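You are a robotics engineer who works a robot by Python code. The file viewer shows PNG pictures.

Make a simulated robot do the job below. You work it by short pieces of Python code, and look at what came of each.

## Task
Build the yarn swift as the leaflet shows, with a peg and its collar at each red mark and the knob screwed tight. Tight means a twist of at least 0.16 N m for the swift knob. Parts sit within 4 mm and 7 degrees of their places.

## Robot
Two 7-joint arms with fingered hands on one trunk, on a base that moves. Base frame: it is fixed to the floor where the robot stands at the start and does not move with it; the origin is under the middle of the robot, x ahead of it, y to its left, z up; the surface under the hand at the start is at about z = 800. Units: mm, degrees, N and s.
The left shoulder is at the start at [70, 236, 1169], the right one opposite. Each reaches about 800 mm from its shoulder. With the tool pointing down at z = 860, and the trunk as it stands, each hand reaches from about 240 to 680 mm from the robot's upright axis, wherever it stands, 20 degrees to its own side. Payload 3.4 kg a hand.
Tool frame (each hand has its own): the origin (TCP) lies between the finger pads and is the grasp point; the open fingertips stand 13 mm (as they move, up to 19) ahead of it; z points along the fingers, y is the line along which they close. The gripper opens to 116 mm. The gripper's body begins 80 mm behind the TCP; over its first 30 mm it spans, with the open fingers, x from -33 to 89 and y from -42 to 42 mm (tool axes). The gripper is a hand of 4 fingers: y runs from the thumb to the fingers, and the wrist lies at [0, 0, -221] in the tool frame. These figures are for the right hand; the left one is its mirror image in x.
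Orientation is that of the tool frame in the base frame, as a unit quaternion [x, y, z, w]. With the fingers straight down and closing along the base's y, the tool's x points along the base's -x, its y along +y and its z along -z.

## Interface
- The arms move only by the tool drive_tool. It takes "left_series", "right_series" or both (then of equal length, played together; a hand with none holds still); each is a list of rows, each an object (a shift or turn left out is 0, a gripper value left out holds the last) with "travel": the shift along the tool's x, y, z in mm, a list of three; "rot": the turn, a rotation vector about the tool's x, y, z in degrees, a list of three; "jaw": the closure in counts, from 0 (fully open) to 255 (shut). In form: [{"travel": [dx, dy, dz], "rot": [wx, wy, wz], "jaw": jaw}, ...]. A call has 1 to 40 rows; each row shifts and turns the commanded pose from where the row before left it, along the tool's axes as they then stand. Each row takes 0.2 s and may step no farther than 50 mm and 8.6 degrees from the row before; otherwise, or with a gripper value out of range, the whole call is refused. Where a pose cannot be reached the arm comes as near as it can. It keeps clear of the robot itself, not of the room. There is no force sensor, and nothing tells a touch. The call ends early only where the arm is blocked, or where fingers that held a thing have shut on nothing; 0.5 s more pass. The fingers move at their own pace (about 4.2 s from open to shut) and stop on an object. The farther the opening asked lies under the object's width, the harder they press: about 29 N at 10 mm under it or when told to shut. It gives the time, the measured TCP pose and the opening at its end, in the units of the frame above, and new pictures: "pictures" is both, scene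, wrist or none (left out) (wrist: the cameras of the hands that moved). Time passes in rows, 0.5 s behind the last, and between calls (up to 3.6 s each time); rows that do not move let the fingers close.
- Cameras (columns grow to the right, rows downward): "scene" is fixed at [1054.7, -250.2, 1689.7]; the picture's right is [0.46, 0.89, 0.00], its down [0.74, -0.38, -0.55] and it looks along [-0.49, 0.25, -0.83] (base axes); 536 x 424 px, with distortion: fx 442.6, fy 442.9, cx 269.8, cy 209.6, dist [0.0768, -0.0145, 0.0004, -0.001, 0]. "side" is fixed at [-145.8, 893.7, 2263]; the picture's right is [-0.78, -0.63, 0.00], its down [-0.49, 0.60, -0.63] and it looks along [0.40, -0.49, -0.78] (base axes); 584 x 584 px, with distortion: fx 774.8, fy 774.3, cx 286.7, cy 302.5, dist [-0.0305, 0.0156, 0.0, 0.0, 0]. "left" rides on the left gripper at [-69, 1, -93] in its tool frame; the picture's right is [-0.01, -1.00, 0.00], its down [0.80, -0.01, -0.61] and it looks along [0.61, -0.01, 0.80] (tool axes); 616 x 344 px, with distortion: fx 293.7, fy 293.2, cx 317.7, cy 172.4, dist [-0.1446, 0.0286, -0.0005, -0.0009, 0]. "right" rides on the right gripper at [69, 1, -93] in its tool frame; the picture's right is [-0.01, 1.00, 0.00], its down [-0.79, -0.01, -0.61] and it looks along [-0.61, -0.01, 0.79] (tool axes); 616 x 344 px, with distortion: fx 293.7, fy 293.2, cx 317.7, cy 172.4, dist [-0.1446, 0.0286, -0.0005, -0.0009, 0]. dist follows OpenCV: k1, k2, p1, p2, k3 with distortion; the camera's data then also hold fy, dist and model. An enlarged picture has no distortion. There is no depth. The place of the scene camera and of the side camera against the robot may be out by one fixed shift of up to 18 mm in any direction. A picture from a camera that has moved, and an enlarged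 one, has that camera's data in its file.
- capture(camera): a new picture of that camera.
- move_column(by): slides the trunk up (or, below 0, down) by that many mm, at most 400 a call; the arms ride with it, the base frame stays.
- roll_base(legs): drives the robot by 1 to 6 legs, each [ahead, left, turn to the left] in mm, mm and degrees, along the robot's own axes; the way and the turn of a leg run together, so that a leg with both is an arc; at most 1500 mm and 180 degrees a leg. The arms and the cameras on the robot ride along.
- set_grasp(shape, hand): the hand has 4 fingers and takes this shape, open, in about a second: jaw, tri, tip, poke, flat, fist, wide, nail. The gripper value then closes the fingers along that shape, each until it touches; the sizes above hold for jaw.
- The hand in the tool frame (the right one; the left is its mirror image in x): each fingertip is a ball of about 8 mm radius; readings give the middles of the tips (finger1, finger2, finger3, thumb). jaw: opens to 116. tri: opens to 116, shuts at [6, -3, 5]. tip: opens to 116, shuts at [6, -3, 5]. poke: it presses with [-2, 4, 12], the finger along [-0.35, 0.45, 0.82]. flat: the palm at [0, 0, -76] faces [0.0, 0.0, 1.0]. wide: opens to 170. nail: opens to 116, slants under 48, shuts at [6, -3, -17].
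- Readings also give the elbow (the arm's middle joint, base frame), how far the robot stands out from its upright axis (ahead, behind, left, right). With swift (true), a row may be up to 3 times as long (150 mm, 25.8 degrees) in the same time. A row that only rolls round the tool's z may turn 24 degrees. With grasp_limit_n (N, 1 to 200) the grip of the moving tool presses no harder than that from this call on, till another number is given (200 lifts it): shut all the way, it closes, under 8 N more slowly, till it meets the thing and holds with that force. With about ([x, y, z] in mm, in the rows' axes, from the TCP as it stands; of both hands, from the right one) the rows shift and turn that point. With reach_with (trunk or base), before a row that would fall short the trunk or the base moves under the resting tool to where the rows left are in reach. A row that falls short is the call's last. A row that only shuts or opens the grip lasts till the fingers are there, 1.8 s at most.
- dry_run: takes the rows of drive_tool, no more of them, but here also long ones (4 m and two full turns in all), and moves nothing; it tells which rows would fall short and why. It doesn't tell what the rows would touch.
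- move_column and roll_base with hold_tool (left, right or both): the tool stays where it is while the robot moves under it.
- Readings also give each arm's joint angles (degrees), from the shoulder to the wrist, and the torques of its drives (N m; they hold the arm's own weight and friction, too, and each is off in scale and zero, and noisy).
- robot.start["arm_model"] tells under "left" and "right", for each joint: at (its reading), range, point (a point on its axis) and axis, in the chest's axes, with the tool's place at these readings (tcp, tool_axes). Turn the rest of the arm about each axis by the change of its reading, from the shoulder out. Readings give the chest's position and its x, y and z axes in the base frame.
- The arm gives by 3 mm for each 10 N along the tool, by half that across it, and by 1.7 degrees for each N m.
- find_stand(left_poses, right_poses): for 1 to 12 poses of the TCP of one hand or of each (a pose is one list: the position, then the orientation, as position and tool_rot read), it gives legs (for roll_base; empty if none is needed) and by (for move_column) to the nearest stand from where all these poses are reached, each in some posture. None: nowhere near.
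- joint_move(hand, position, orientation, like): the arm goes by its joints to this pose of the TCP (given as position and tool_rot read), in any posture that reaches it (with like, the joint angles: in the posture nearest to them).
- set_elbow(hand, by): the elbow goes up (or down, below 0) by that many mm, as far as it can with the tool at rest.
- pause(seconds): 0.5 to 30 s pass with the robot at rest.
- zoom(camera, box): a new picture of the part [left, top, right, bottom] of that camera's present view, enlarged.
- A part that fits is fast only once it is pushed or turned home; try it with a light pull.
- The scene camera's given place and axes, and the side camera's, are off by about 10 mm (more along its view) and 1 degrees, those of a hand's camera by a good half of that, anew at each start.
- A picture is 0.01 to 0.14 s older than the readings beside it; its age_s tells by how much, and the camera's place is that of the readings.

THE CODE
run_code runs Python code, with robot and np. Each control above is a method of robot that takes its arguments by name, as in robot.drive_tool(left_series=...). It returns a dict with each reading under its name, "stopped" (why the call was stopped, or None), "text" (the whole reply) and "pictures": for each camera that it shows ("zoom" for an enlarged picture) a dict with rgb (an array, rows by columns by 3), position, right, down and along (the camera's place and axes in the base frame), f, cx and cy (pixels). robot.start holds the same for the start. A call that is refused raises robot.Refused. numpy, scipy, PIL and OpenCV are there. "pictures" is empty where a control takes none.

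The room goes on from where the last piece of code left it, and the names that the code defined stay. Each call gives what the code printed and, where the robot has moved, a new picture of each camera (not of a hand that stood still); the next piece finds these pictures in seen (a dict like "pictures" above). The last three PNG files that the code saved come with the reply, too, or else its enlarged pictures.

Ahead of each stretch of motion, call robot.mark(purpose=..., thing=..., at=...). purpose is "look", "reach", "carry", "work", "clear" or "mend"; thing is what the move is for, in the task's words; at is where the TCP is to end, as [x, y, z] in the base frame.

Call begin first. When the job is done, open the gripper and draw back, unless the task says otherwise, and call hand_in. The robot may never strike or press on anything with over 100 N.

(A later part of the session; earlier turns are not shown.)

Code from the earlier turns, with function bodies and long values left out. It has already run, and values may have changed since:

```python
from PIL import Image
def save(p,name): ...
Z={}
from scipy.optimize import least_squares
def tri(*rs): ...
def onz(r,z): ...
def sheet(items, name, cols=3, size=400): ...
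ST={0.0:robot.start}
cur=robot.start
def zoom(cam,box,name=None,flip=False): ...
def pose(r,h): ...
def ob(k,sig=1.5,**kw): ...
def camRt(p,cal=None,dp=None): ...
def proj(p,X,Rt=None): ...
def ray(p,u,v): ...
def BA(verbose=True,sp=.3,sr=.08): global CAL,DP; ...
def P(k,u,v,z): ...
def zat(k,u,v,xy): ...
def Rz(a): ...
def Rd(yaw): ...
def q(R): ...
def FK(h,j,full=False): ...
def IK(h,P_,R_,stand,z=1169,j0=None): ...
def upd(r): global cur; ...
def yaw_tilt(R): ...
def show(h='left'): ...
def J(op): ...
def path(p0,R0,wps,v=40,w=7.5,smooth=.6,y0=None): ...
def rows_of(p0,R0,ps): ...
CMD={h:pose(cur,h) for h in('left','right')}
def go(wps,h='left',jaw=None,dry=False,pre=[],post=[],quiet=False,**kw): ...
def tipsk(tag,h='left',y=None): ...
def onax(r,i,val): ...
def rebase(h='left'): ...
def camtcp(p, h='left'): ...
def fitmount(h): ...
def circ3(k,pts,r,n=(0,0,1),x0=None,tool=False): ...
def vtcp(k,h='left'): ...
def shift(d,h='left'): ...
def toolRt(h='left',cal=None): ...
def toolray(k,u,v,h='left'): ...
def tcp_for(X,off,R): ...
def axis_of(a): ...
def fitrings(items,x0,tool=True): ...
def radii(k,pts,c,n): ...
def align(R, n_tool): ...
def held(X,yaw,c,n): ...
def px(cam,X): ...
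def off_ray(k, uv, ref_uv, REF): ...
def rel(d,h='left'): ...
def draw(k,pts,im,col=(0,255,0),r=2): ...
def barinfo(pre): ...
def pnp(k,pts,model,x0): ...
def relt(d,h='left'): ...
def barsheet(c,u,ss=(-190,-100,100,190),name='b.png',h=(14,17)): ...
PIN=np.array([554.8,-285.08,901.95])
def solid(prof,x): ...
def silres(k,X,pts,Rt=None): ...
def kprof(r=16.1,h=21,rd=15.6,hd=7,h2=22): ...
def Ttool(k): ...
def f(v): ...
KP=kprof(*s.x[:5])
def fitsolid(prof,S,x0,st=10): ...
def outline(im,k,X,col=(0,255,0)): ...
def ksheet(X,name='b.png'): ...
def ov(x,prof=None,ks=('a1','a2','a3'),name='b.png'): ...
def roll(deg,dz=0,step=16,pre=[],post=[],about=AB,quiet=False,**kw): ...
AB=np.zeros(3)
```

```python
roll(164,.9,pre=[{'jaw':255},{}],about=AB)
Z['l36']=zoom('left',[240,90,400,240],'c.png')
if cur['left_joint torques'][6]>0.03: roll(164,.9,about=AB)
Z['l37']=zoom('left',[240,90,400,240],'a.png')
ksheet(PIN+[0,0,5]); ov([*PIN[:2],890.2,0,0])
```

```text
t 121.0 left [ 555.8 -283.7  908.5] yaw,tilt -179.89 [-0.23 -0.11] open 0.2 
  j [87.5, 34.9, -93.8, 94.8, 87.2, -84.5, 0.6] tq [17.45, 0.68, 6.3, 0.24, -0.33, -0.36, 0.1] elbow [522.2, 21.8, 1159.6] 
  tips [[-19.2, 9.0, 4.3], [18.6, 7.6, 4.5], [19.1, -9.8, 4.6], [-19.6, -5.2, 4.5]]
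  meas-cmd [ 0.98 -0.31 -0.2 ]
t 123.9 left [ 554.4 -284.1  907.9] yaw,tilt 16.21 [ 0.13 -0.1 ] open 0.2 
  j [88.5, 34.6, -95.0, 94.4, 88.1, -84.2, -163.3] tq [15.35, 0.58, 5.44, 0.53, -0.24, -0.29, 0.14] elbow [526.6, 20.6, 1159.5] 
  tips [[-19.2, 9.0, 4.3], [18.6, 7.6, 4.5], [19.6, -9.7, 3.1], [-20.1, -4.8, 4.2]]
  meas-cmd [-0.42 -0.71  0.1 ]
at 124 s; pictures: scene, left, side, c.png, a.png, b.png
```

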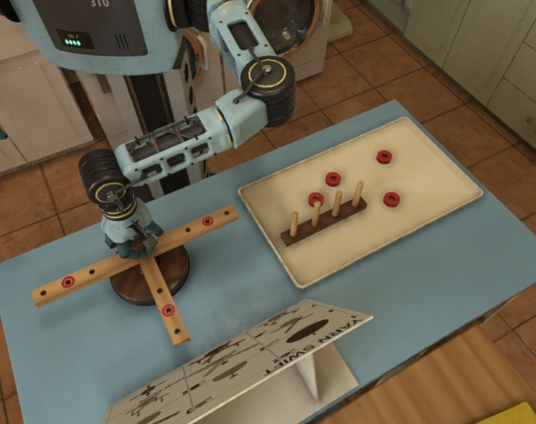

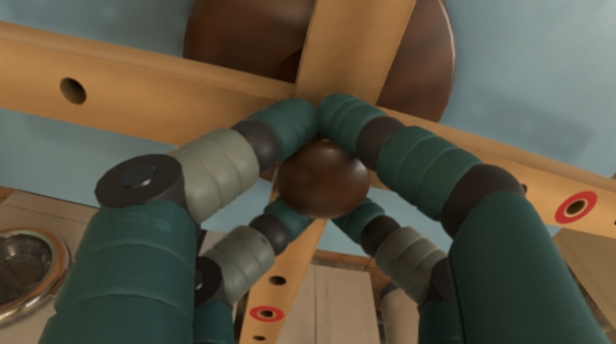

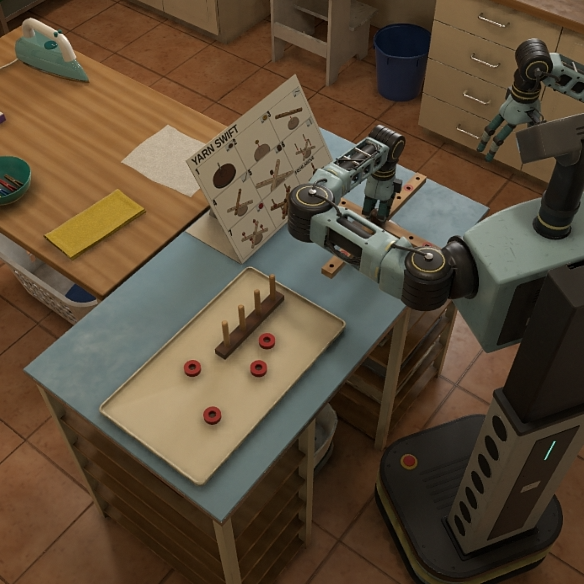

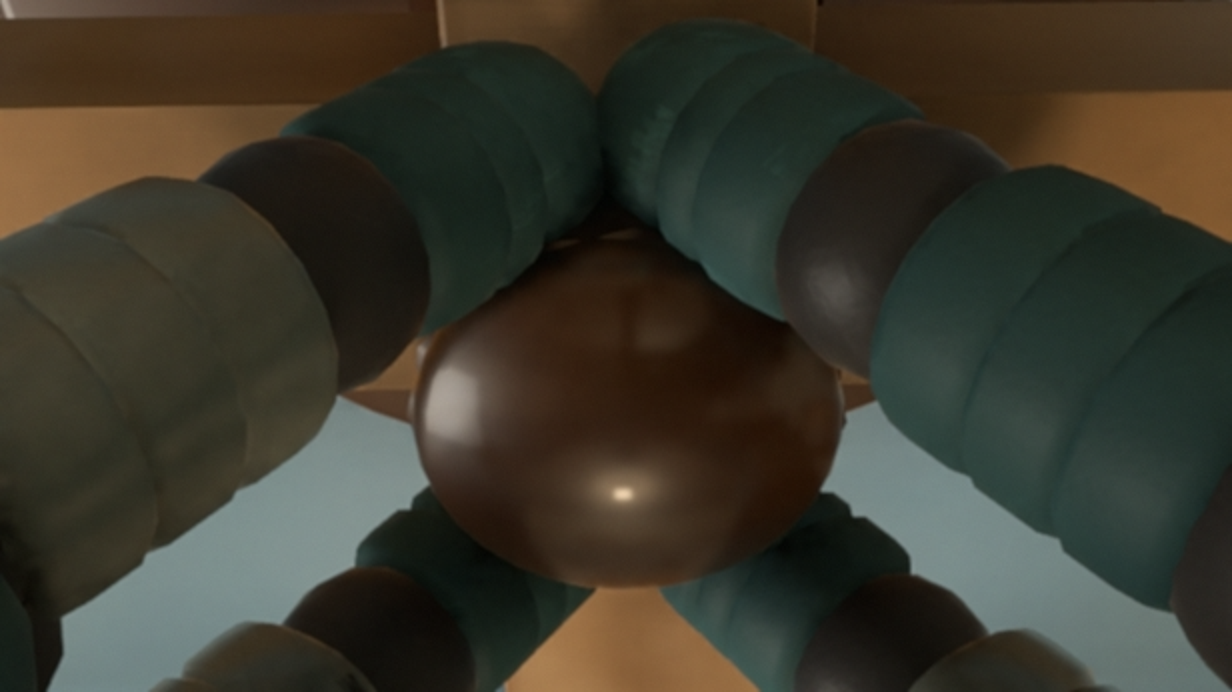

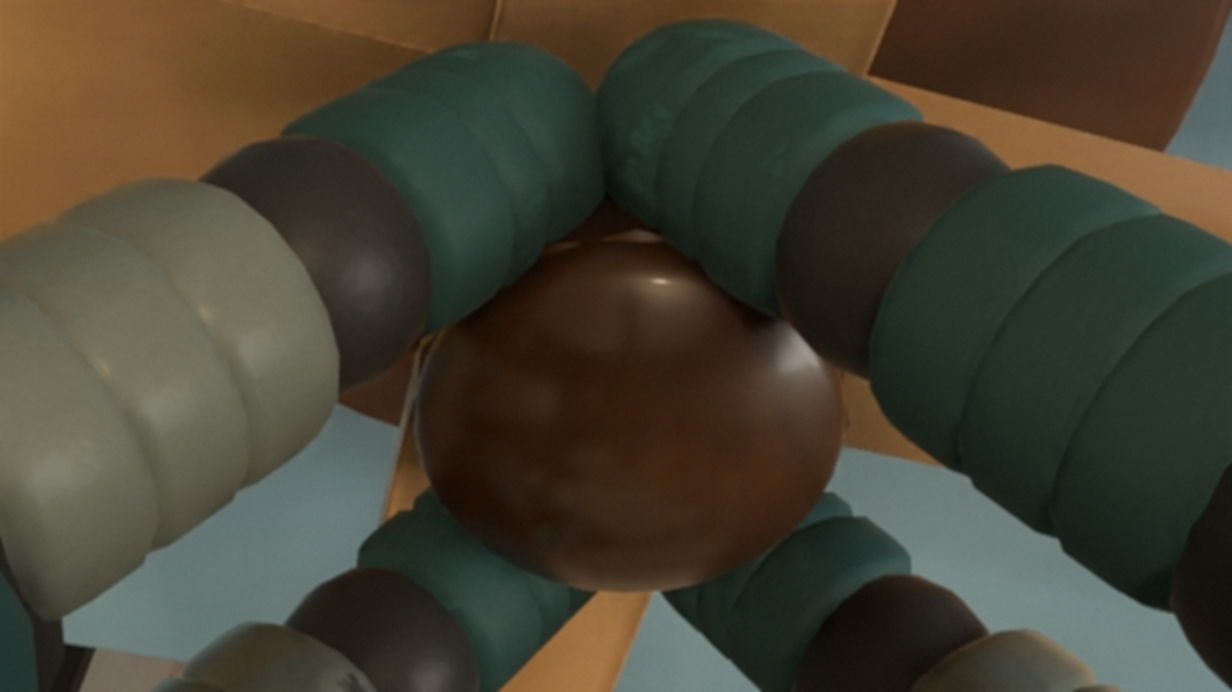

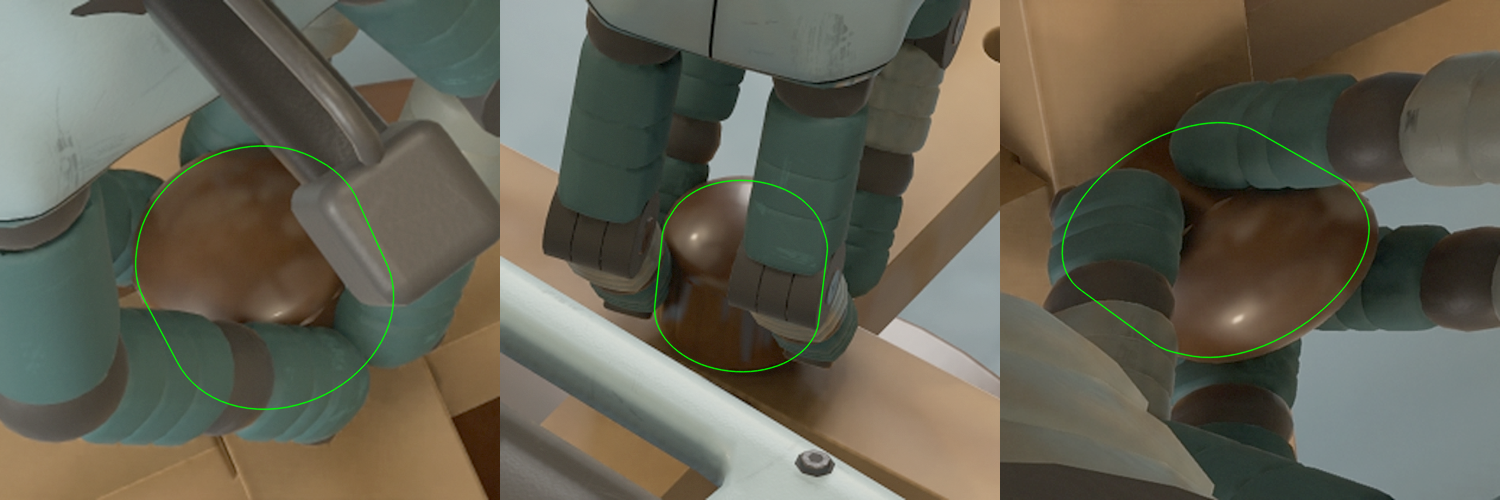

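```python
roll(-328,-.4,step=23.5,pre=[{'jaw':J(25)},{}],about=AB)
Z['l38']=zoom('left',[240,90,400,240],'a.png')
ksheet(PIN+[0,0,5]); ov([*PIN[:2],890.8,0,0])
```

```text
t 128.8 left [ 554.9 -284.2  907.5] yaw,tilt -15.98 [0. 0.] open 27.4 
  j [86.5, 34.6, -92.5, 94.3, 86.7, -85.7, 164.3] tq [16.18, -0.59, 6.28, 0.73, -0.09, 0.01, 0.17] elbow [526.6, 21.8, 1155.3] 
  tips [[-19.2, 20.6, 3.7], [19.0, 20.8, 4.2], [18.3, -20.3, 4.8], [-19.8, -20.2, 4.2]]
  meas-cmd [ 0.08 -0.81 -0.7 ]
at 129 s; pictures: scene, left, side, a.png, b.png
```

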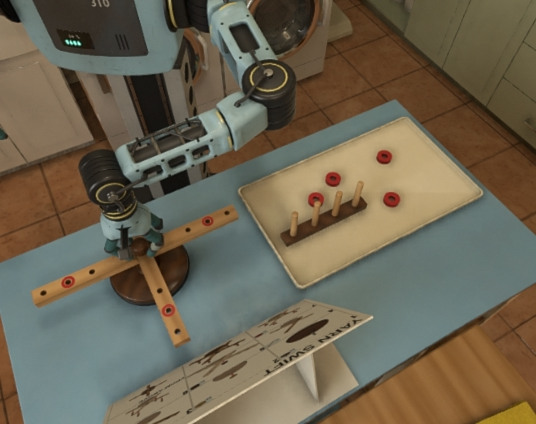

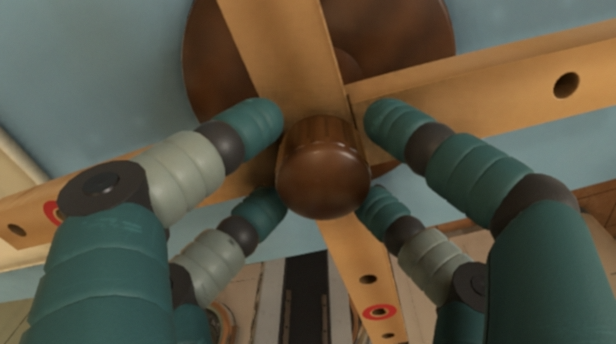

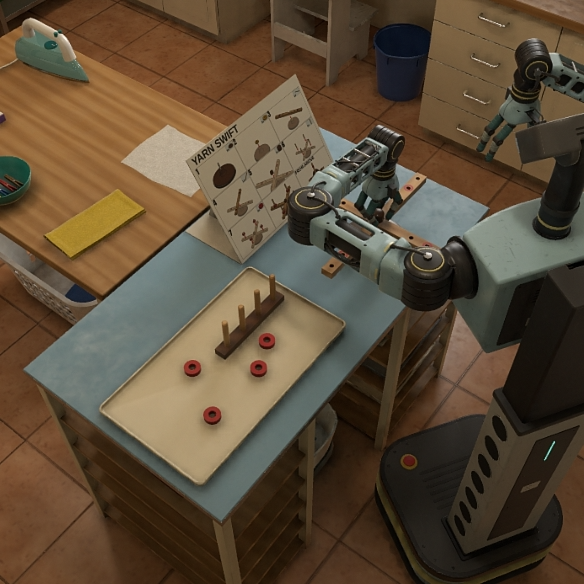

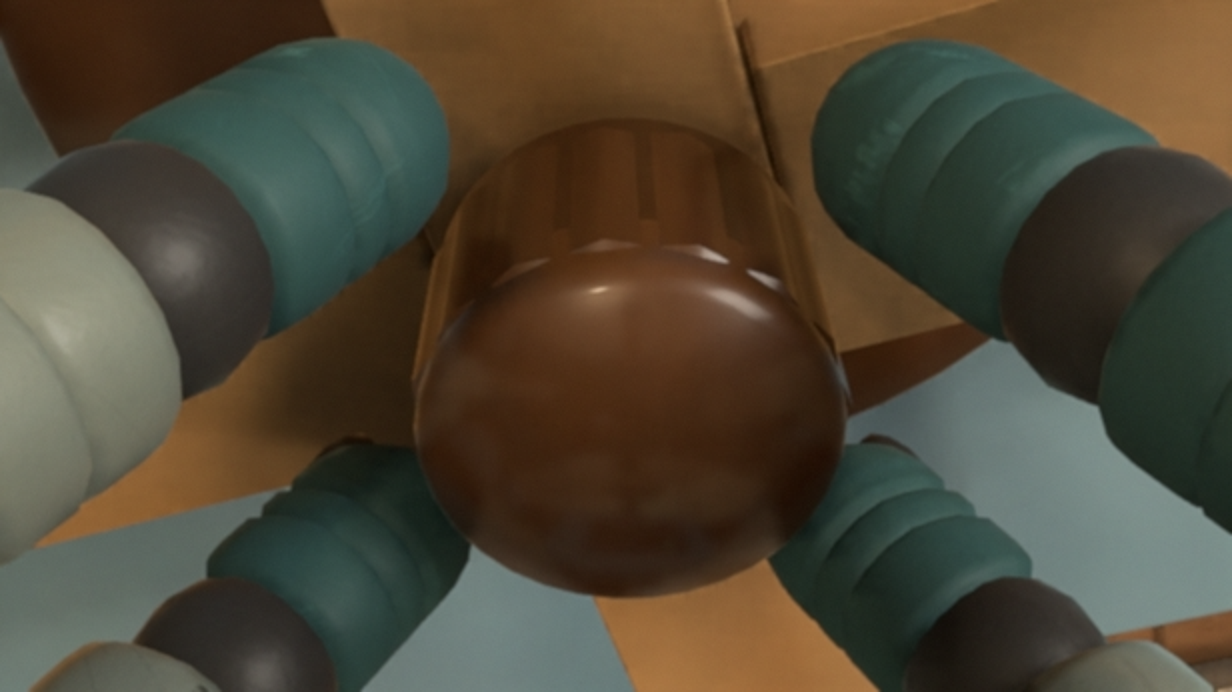

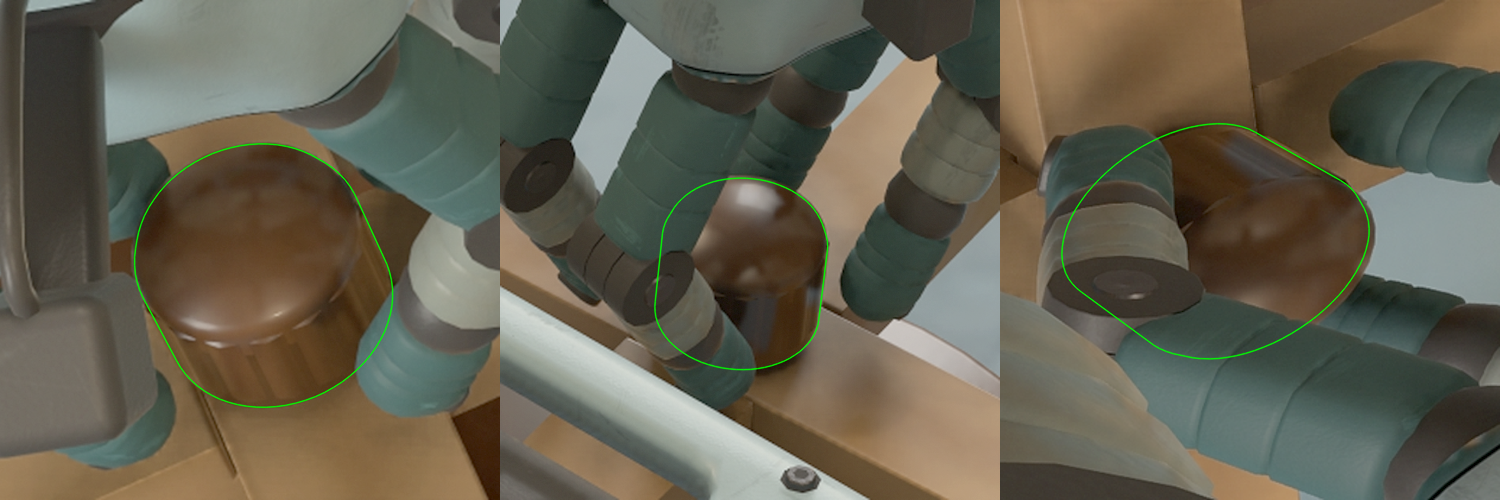

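```python
BASE0=zoom('scene',[100,215,210,310])
roll(164,.55,step=20.5,pre=[{'jaw':255}],about=AB)
Z['l39']=zoom('left',[240,90,400,240])
if cur['left_joint torques'][6]>0.03: roll(164,.55,step=20.5,about=AB)
Z['l40']=zoom('left',[240,90,400,240])
Image.fromarray((255*(np.hstack([Z['l39']['rgb'],Z['l40']['rgb']])/255)**.65).astype(np.uint8)).save('a.png')
ksheet(PIN+[0,0,5]); ov([*PIN[:2],889.7,0,0])
```

```text
t 132.3 left [ 555.1 -284.2  905.4] yaw,tilt -179.89 [0.11 0.  ] open 9.1 
  j [87.5, 34.6, -94.0, 94.5, 87.4, -84.6, 0.5] tq [18.88, 0.12, 7.49, -0.17, -0.29, -0.41, 0.15] elbow [527.2, 20.8, 1157.9] 
  tips [[-19.4, 9.0, 3.2], [18.3, 9.3, 2.1], [19.9, -10.5, 4.2], [-18.2, -8.4, 2.7]]
  meas-cmd [ 0.28 -0.81 -2.25]
t 134.5 left [ 554.9 -283.8  904.3] yaw,tilt 15.98 [0. 0.] open 9.2 
  j [89.2, 34.6, -96.2, 94.5, 88.7, -83.3, -163.5] tq [17.06, 0.02, 6.59, -0.23, -0.33, -0.46, 0.14] elbow [523.4, 21.2, 1163.1] 
  tips [[-19.4, 9.0, 3.2], [18.3, 9.3, 2.1], [19.9, -10.5, 4.2], [-19.1, -8.1, 1.7]]
  meas-cmd [ 0.08 -0.41 -2.8 ]
at 134 s; pictures: scene, left, side, a.png, b.png
```

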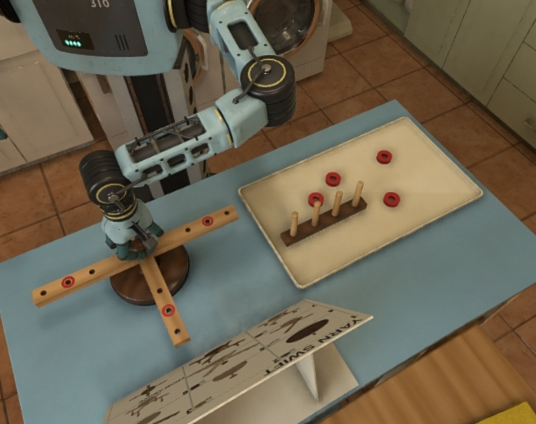

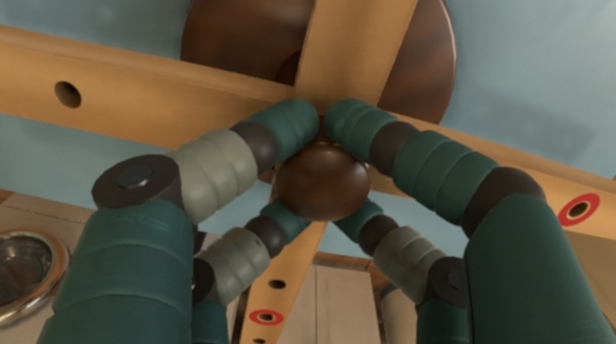

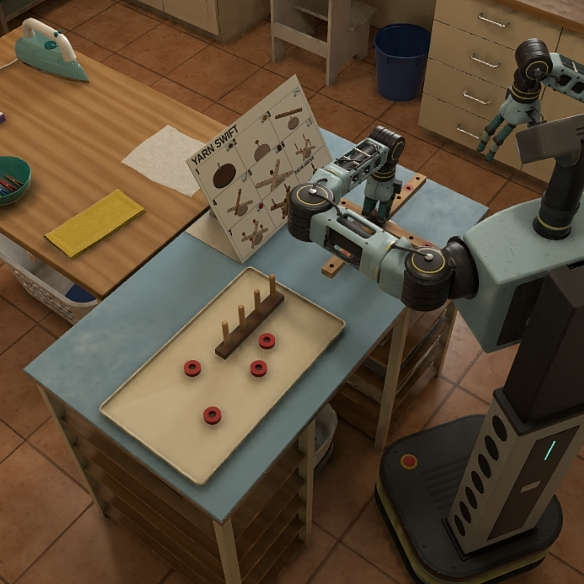

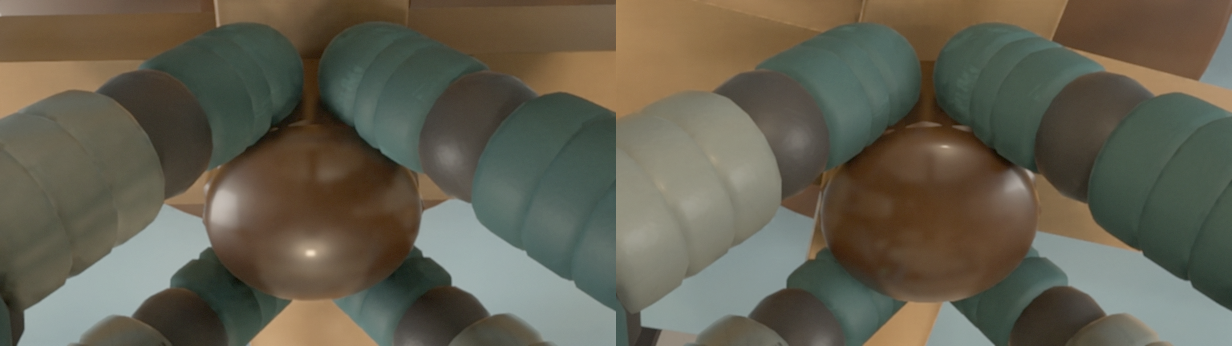

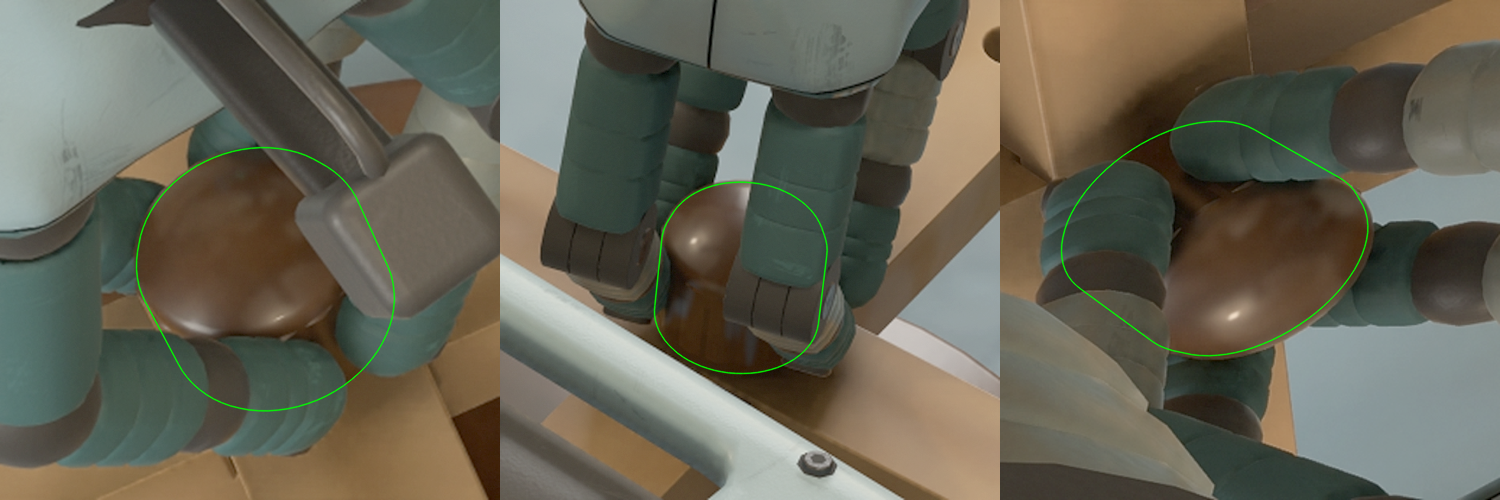

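```python
def two(a,b,name='a.png'): Image.fromarray((255*(np.hstack([a['rgb'],b['rgb']])/255)**.65).astype(np.uint8)).save(name)
roll(-328,-.4,step=23.5,pre=[{'jaw':J(25)}],about=AB,quiet=True)
roll(164,.55,step=20.5,pre=[{'jaw':255}],about=AB)
pa=zoom('left',[240,90,400,240])
if cur['left_joint torques'][6]>0.05: roll(164,.55,step=20.5,about=AB)
pb=zoom('left',[240,90,400,240]); two(pa,pb)
ksheet(PIN+[0,0,5]); ov([*PIN[:2],888.55,0,0])
```

```text
t 142.2 left [ 555.8 -285.2  904.5] yaw,tilt 179.89 [-0.34 -0.23] open 3.1 
  j [88.9, 34.7, -95.9, 94.8, 88.2, -83.1, 0.5] tq [17.87, 0.49, 5.77, -0.05, -0.29, -0.73, 0.1] elbow [528.6, 21.8, 1163.5] 
  tips [[-19.4, 7.7, 3.4], [19.0, 9.0, 3.6], [19.1, -10.5, 4.4], [-19.6, -5.9, 3.2]]
  meas-cmd [ 0.98 -1.81 -2.45]
t 144.4 left [ 554.2 -283.4  902.9] yaw,tilt 16.21 [-0.21 -0.15] open 3.1 
  j [87.8, 34.7, -95.3, 94.6, 87.4, -83.5, -163.3] tq [17.04, 0.02, 6.8, 1.2, -0.17, 0.19, 0.1] elbow [524.7, 18.9, 1162.5] 
  tips [[-19.4, 7.7, 3.4], [19.0, 9.0, 3.6], [19.1, -10.5, 4.4], [-19.6, -5.9, 3.2]]
  meas-cmd [-0.62 -0.01 -3.5 ]
at 144 s; pictures: scene, left, side, a.png, b.png
```

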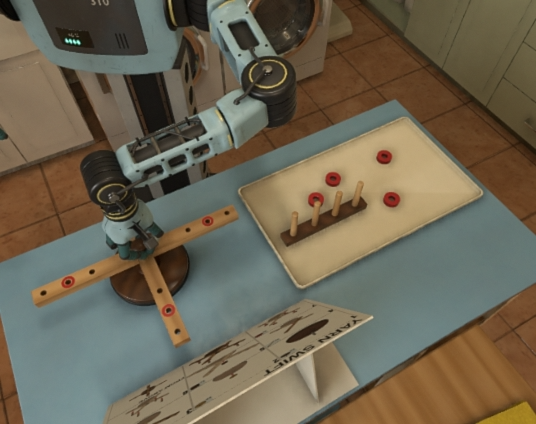

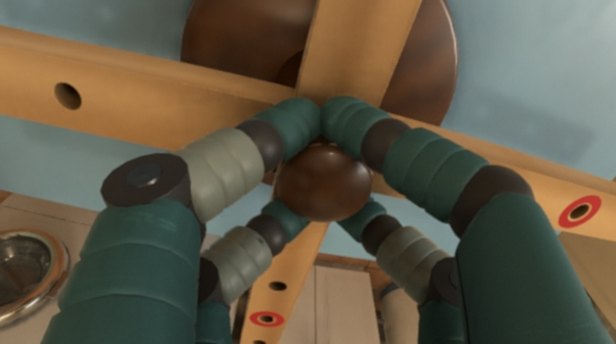

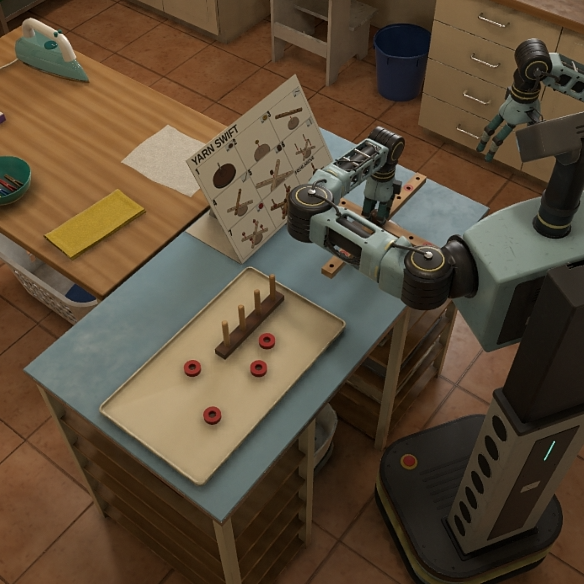

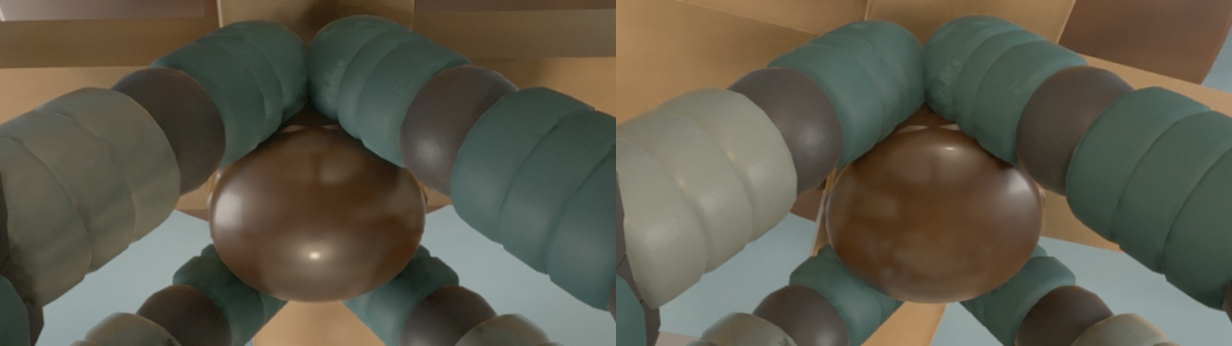

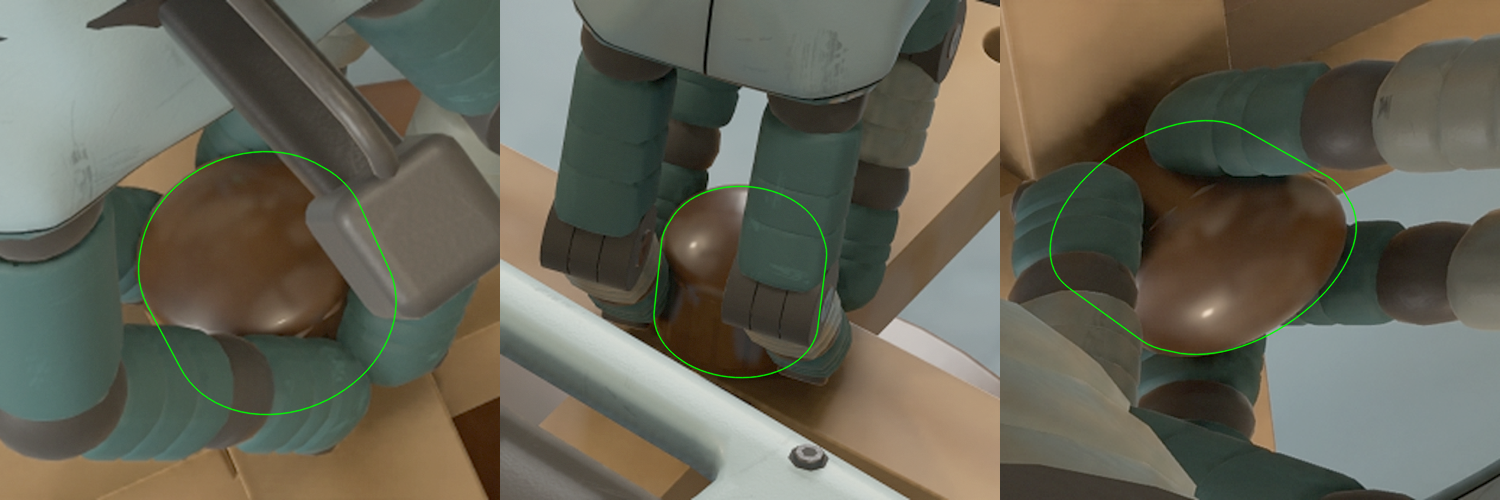

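```python
roll(-328,-1.3,step=23.5,pre=[{'jaw':J(25)}],about=AB,quiet=True)
ims=[]
for i in range(4):
    roll(82,.3,step=16.4,pre=[{'jaw':255}] if i==0 else [],about=AB)
    ims.append(zoom('left',[240,90,400,240])['rgb'])
    if cur['left_joint torques'][6]<0.04 or cur['left_joint torques'][6]>0.26: break
def grid(ims,name='a.png',cols=2,g=.65):
    ims=list(ims)+[np.zeros_like(ims[0])]*(-len(ims)%cols)
    Image.fromarray((255*(np.vstack([np.hstack(ims[i:i+cols]) for i in range(0,len(ims),cols)])/255)**g).astype(np.uint8)).save(name)
grid(ims)
ksheet(PIN+[0,0,5]); ov([*PIN[:2],887.6,0,0])
```

```text
t 151.6 left [ 554.5 -283.7  904.2] yaw,tilt -97.7 [0.09 0.08] open 5.8 
  j [86.4, 34.6, -92.9, 94.4, 86.5, -85.4, 82.8] tq [16.08, 0.3, 5.73, 0.8, 0.07, -0.6, 0.1] elbow [526.7, 18.8, 1154.6] 
  tips [[-20.0, 9.1, 4.1], [19.8, 9.0, 3.7], [19.0, -9.8, 3.8], [-19.9, -7.1, 3.0]]
  meas-cmd [-0.32 -0.31 -3.2 ]
t 153.3 left [ 555.7 -284.9  902.8] yaw,tilt -179.2 [ 0.12 -0.11] open 0.9 
  j [87.2, 34.5, -93.9, 94.3, 87.0, -84.6, 1.1] tq [17.5, -0.36, 6.43, 1.78, 0.29, -0.91, -0.09] elbow [523.8, 22.7, 1156.8] 
  tips [[-19.8, 10.3, 5.0], [18.7, 2.3, 2.5], [19.8, -8.7, 4.0], [-22.1, 0.0, -0.2]]
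  meas-cmd [ 0.88 -1.51 -4.3 ]
at 153 s; pictures: scene, left, side, a.png, b.png
```

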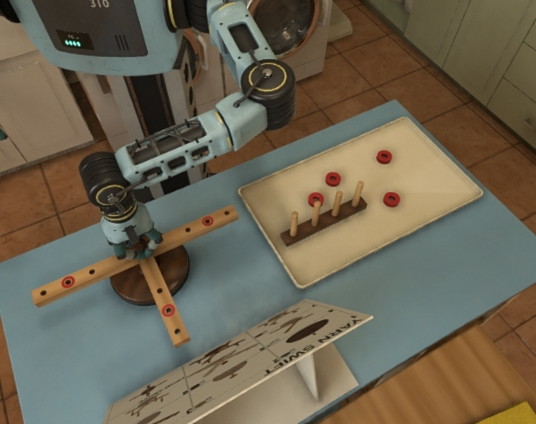

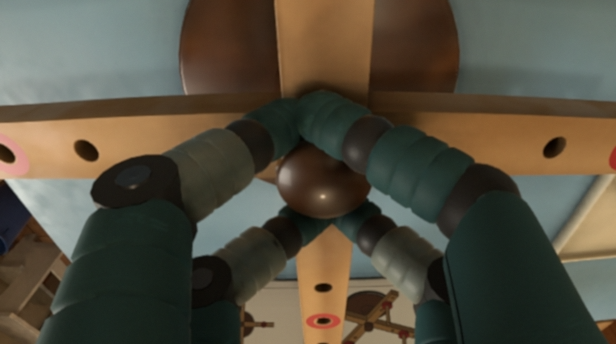

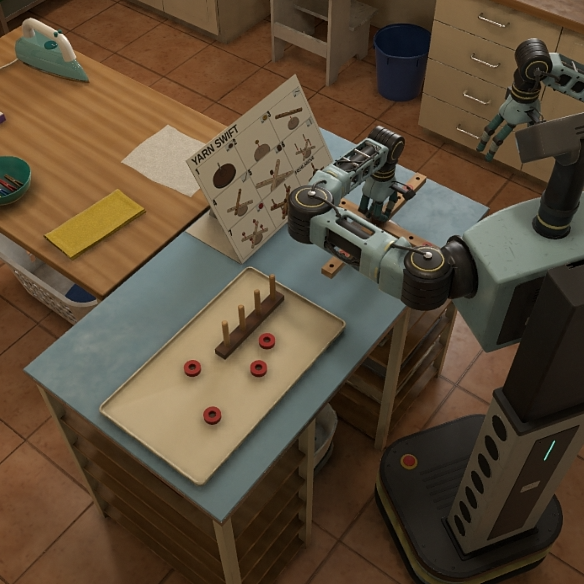

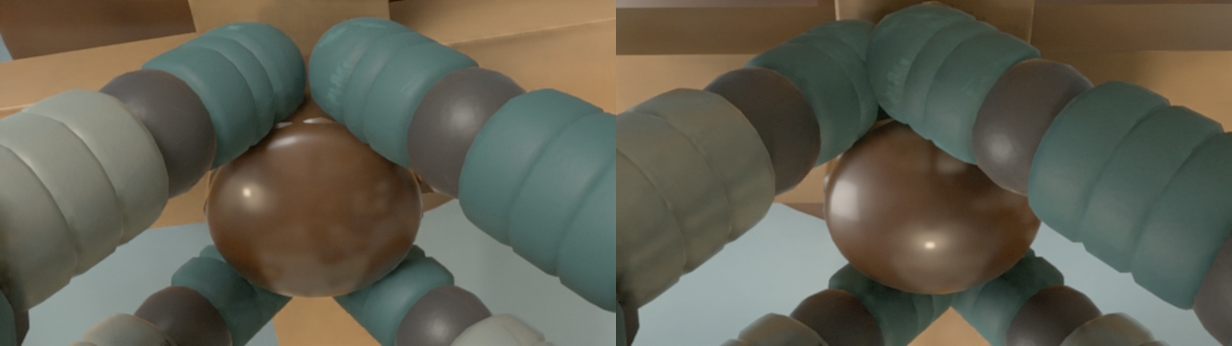

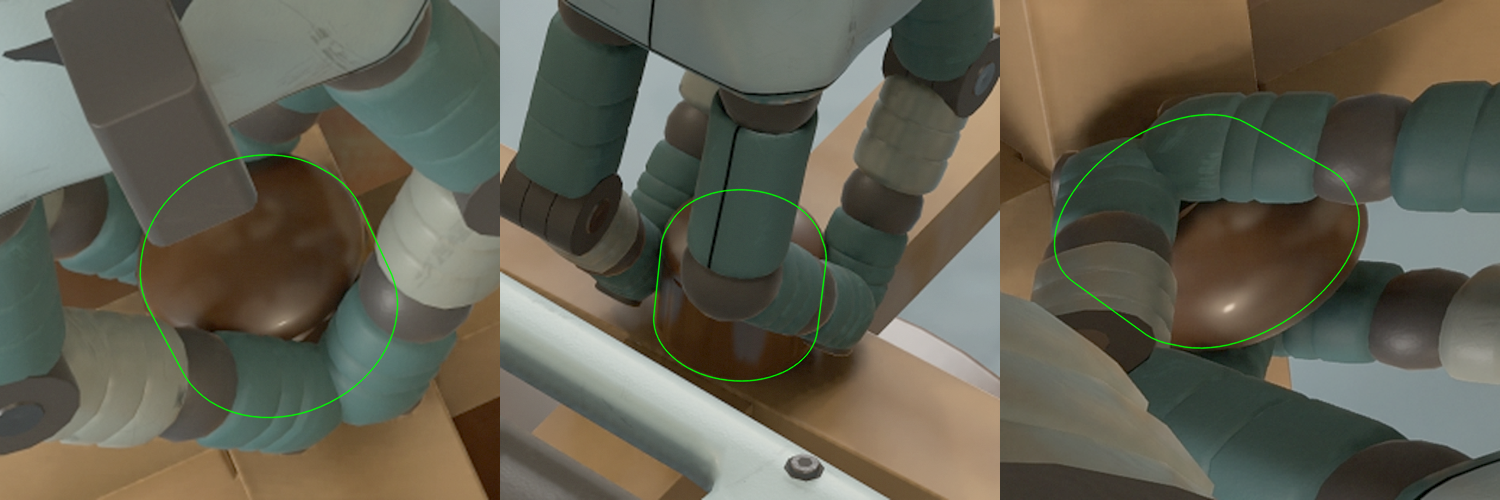

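```python
free=[s['left_joint torques'][6] for t,s in ST.items() if t<105]; print(np.mean(free),np.std(free),len(free))
pa=zoom('left',[240,90,400,240]); B1=zoom('scene',[100,215,210,310])
roll(12,.5,step=4,about=AB,grasp_limit_n=22)
pb=zoom('left',[240,90,400,240]); two(pa,pb)
B2=zoom('scene',[100,215,210,310]); grid([BASE0['rgb'],B1['rgb'],B2['rgb']],'b.png',3,.55)
print(yaw_tilt(CMD['left'][1]),yaw_tilt(camtcp(pa)[1]),yaw_tilt(camtcp(pb)[1]))
```

```text
0.15875 0.02976470224947664 40
t 154.5 left [ 556.5 -287.3  904.8] yaw,tilt 168.52 [-0.21  0.25] open 0.0 
  j [88.0, 34.3, -94.8, 93.9, 88.0, -83.8, -11.2] tq [14.54, 1.4, 3.89, 1.8, 0.32, -1.98, -0.06] elbow [526.4, 19.4, 1160.7] 
  tips [[-19.8, 10.3, 5.0], [18.8, -1.1, 0.3], [18.7, -10.1, 5.5], [-20.9, 5.3, -2.1]]
  meas-cmd [ 1.68 -3.91 -1.8 ]
(np.float64(168.0), array([0., 0.])) (np.float64(-179.37), array([ 0.13, -0.12])) (np.float64(168.57), array([-0.11,  0.13]))
at 154 s; pictures: scene, left, side, a.png, b.png
```

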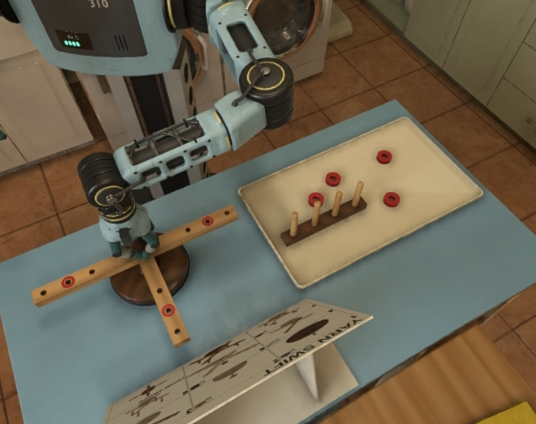

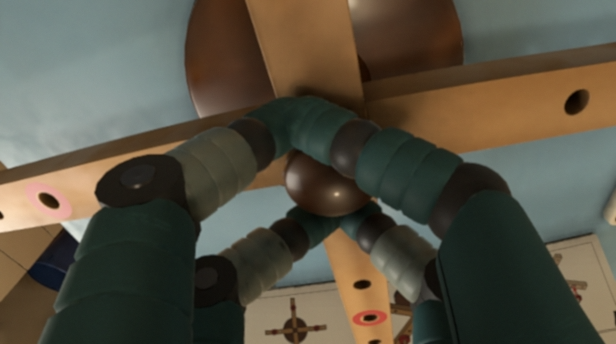

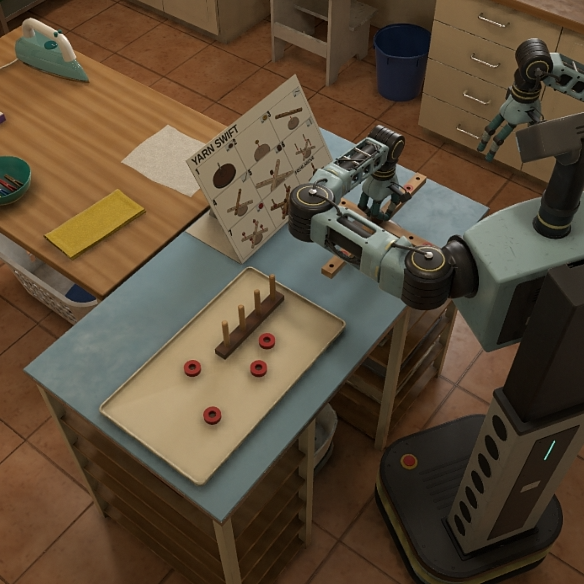

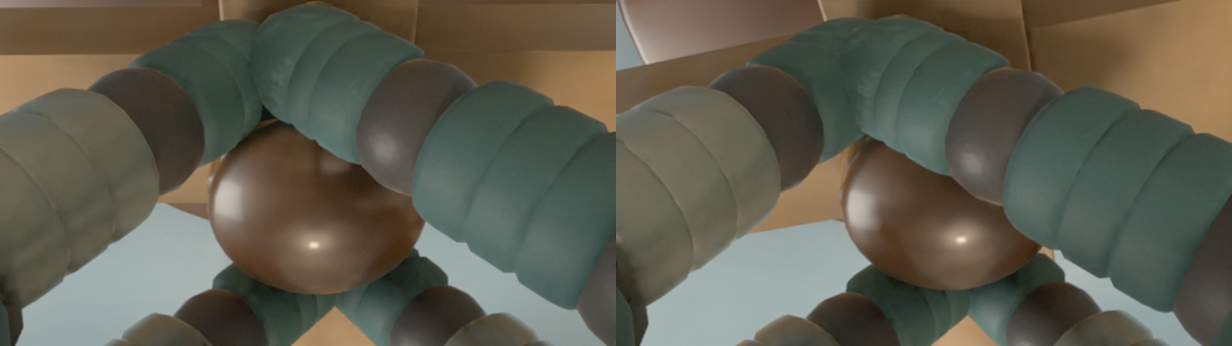

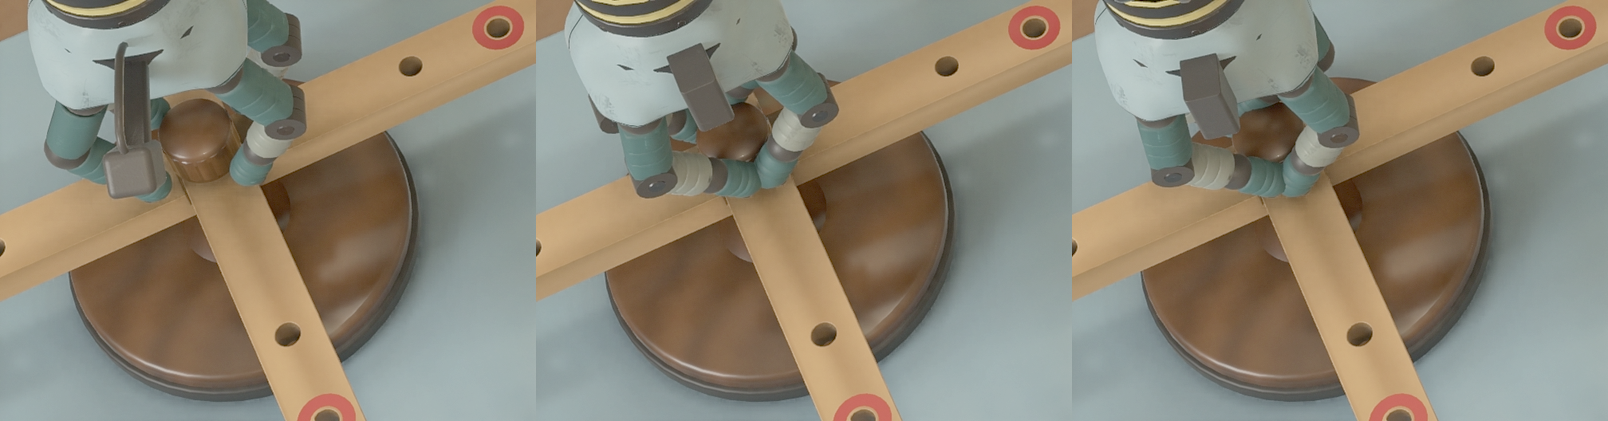

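```python
go([relt([19,0,1.0])],pre=[{'jaw':J(44)}],v=10,post=[{}])
Z['l41']=zoom('left',[240,40,400,200],'a.png')
def knob_in_tool(k,pts,x0):
    s=least_squares(lambda x:silres(k,solid(KP,np.r_[x+x0,0,0]),pts,Ttool(k)),np.zeros(3)+1e-3,x_scale=1); return (s.x+x0)*[1,-1,-1],s.fun.round(1)
ksheet(PIN+[0,0,5]); ov([*PIN[:2],888.1,0,0])
```

```text
t 156.6 left [ 574.5 -287.7  904. ] yaw,tilt 168.29 [0.02 0.23] open 44.6 
  j [87.7, 33.2, -94.5, 89.2, 88.2, -84.1, -15.1] tq [17.19, -0.17, 6.28, 0.55, -0.06, 0.0, 0.14] elbow [526.5, 12.0, 1161.9] 
  tips [[-18.7, 29.8, 5.5], [19.1, 30.9, 5.1], [19.3, -31.1, 4.6], [-18.3, -31.1, 5.2]]
  meas-cmd [ 1.09 -0.36 -1.6 ]
at 157 s; pictures: scene, left, side, a.png, b.png
```

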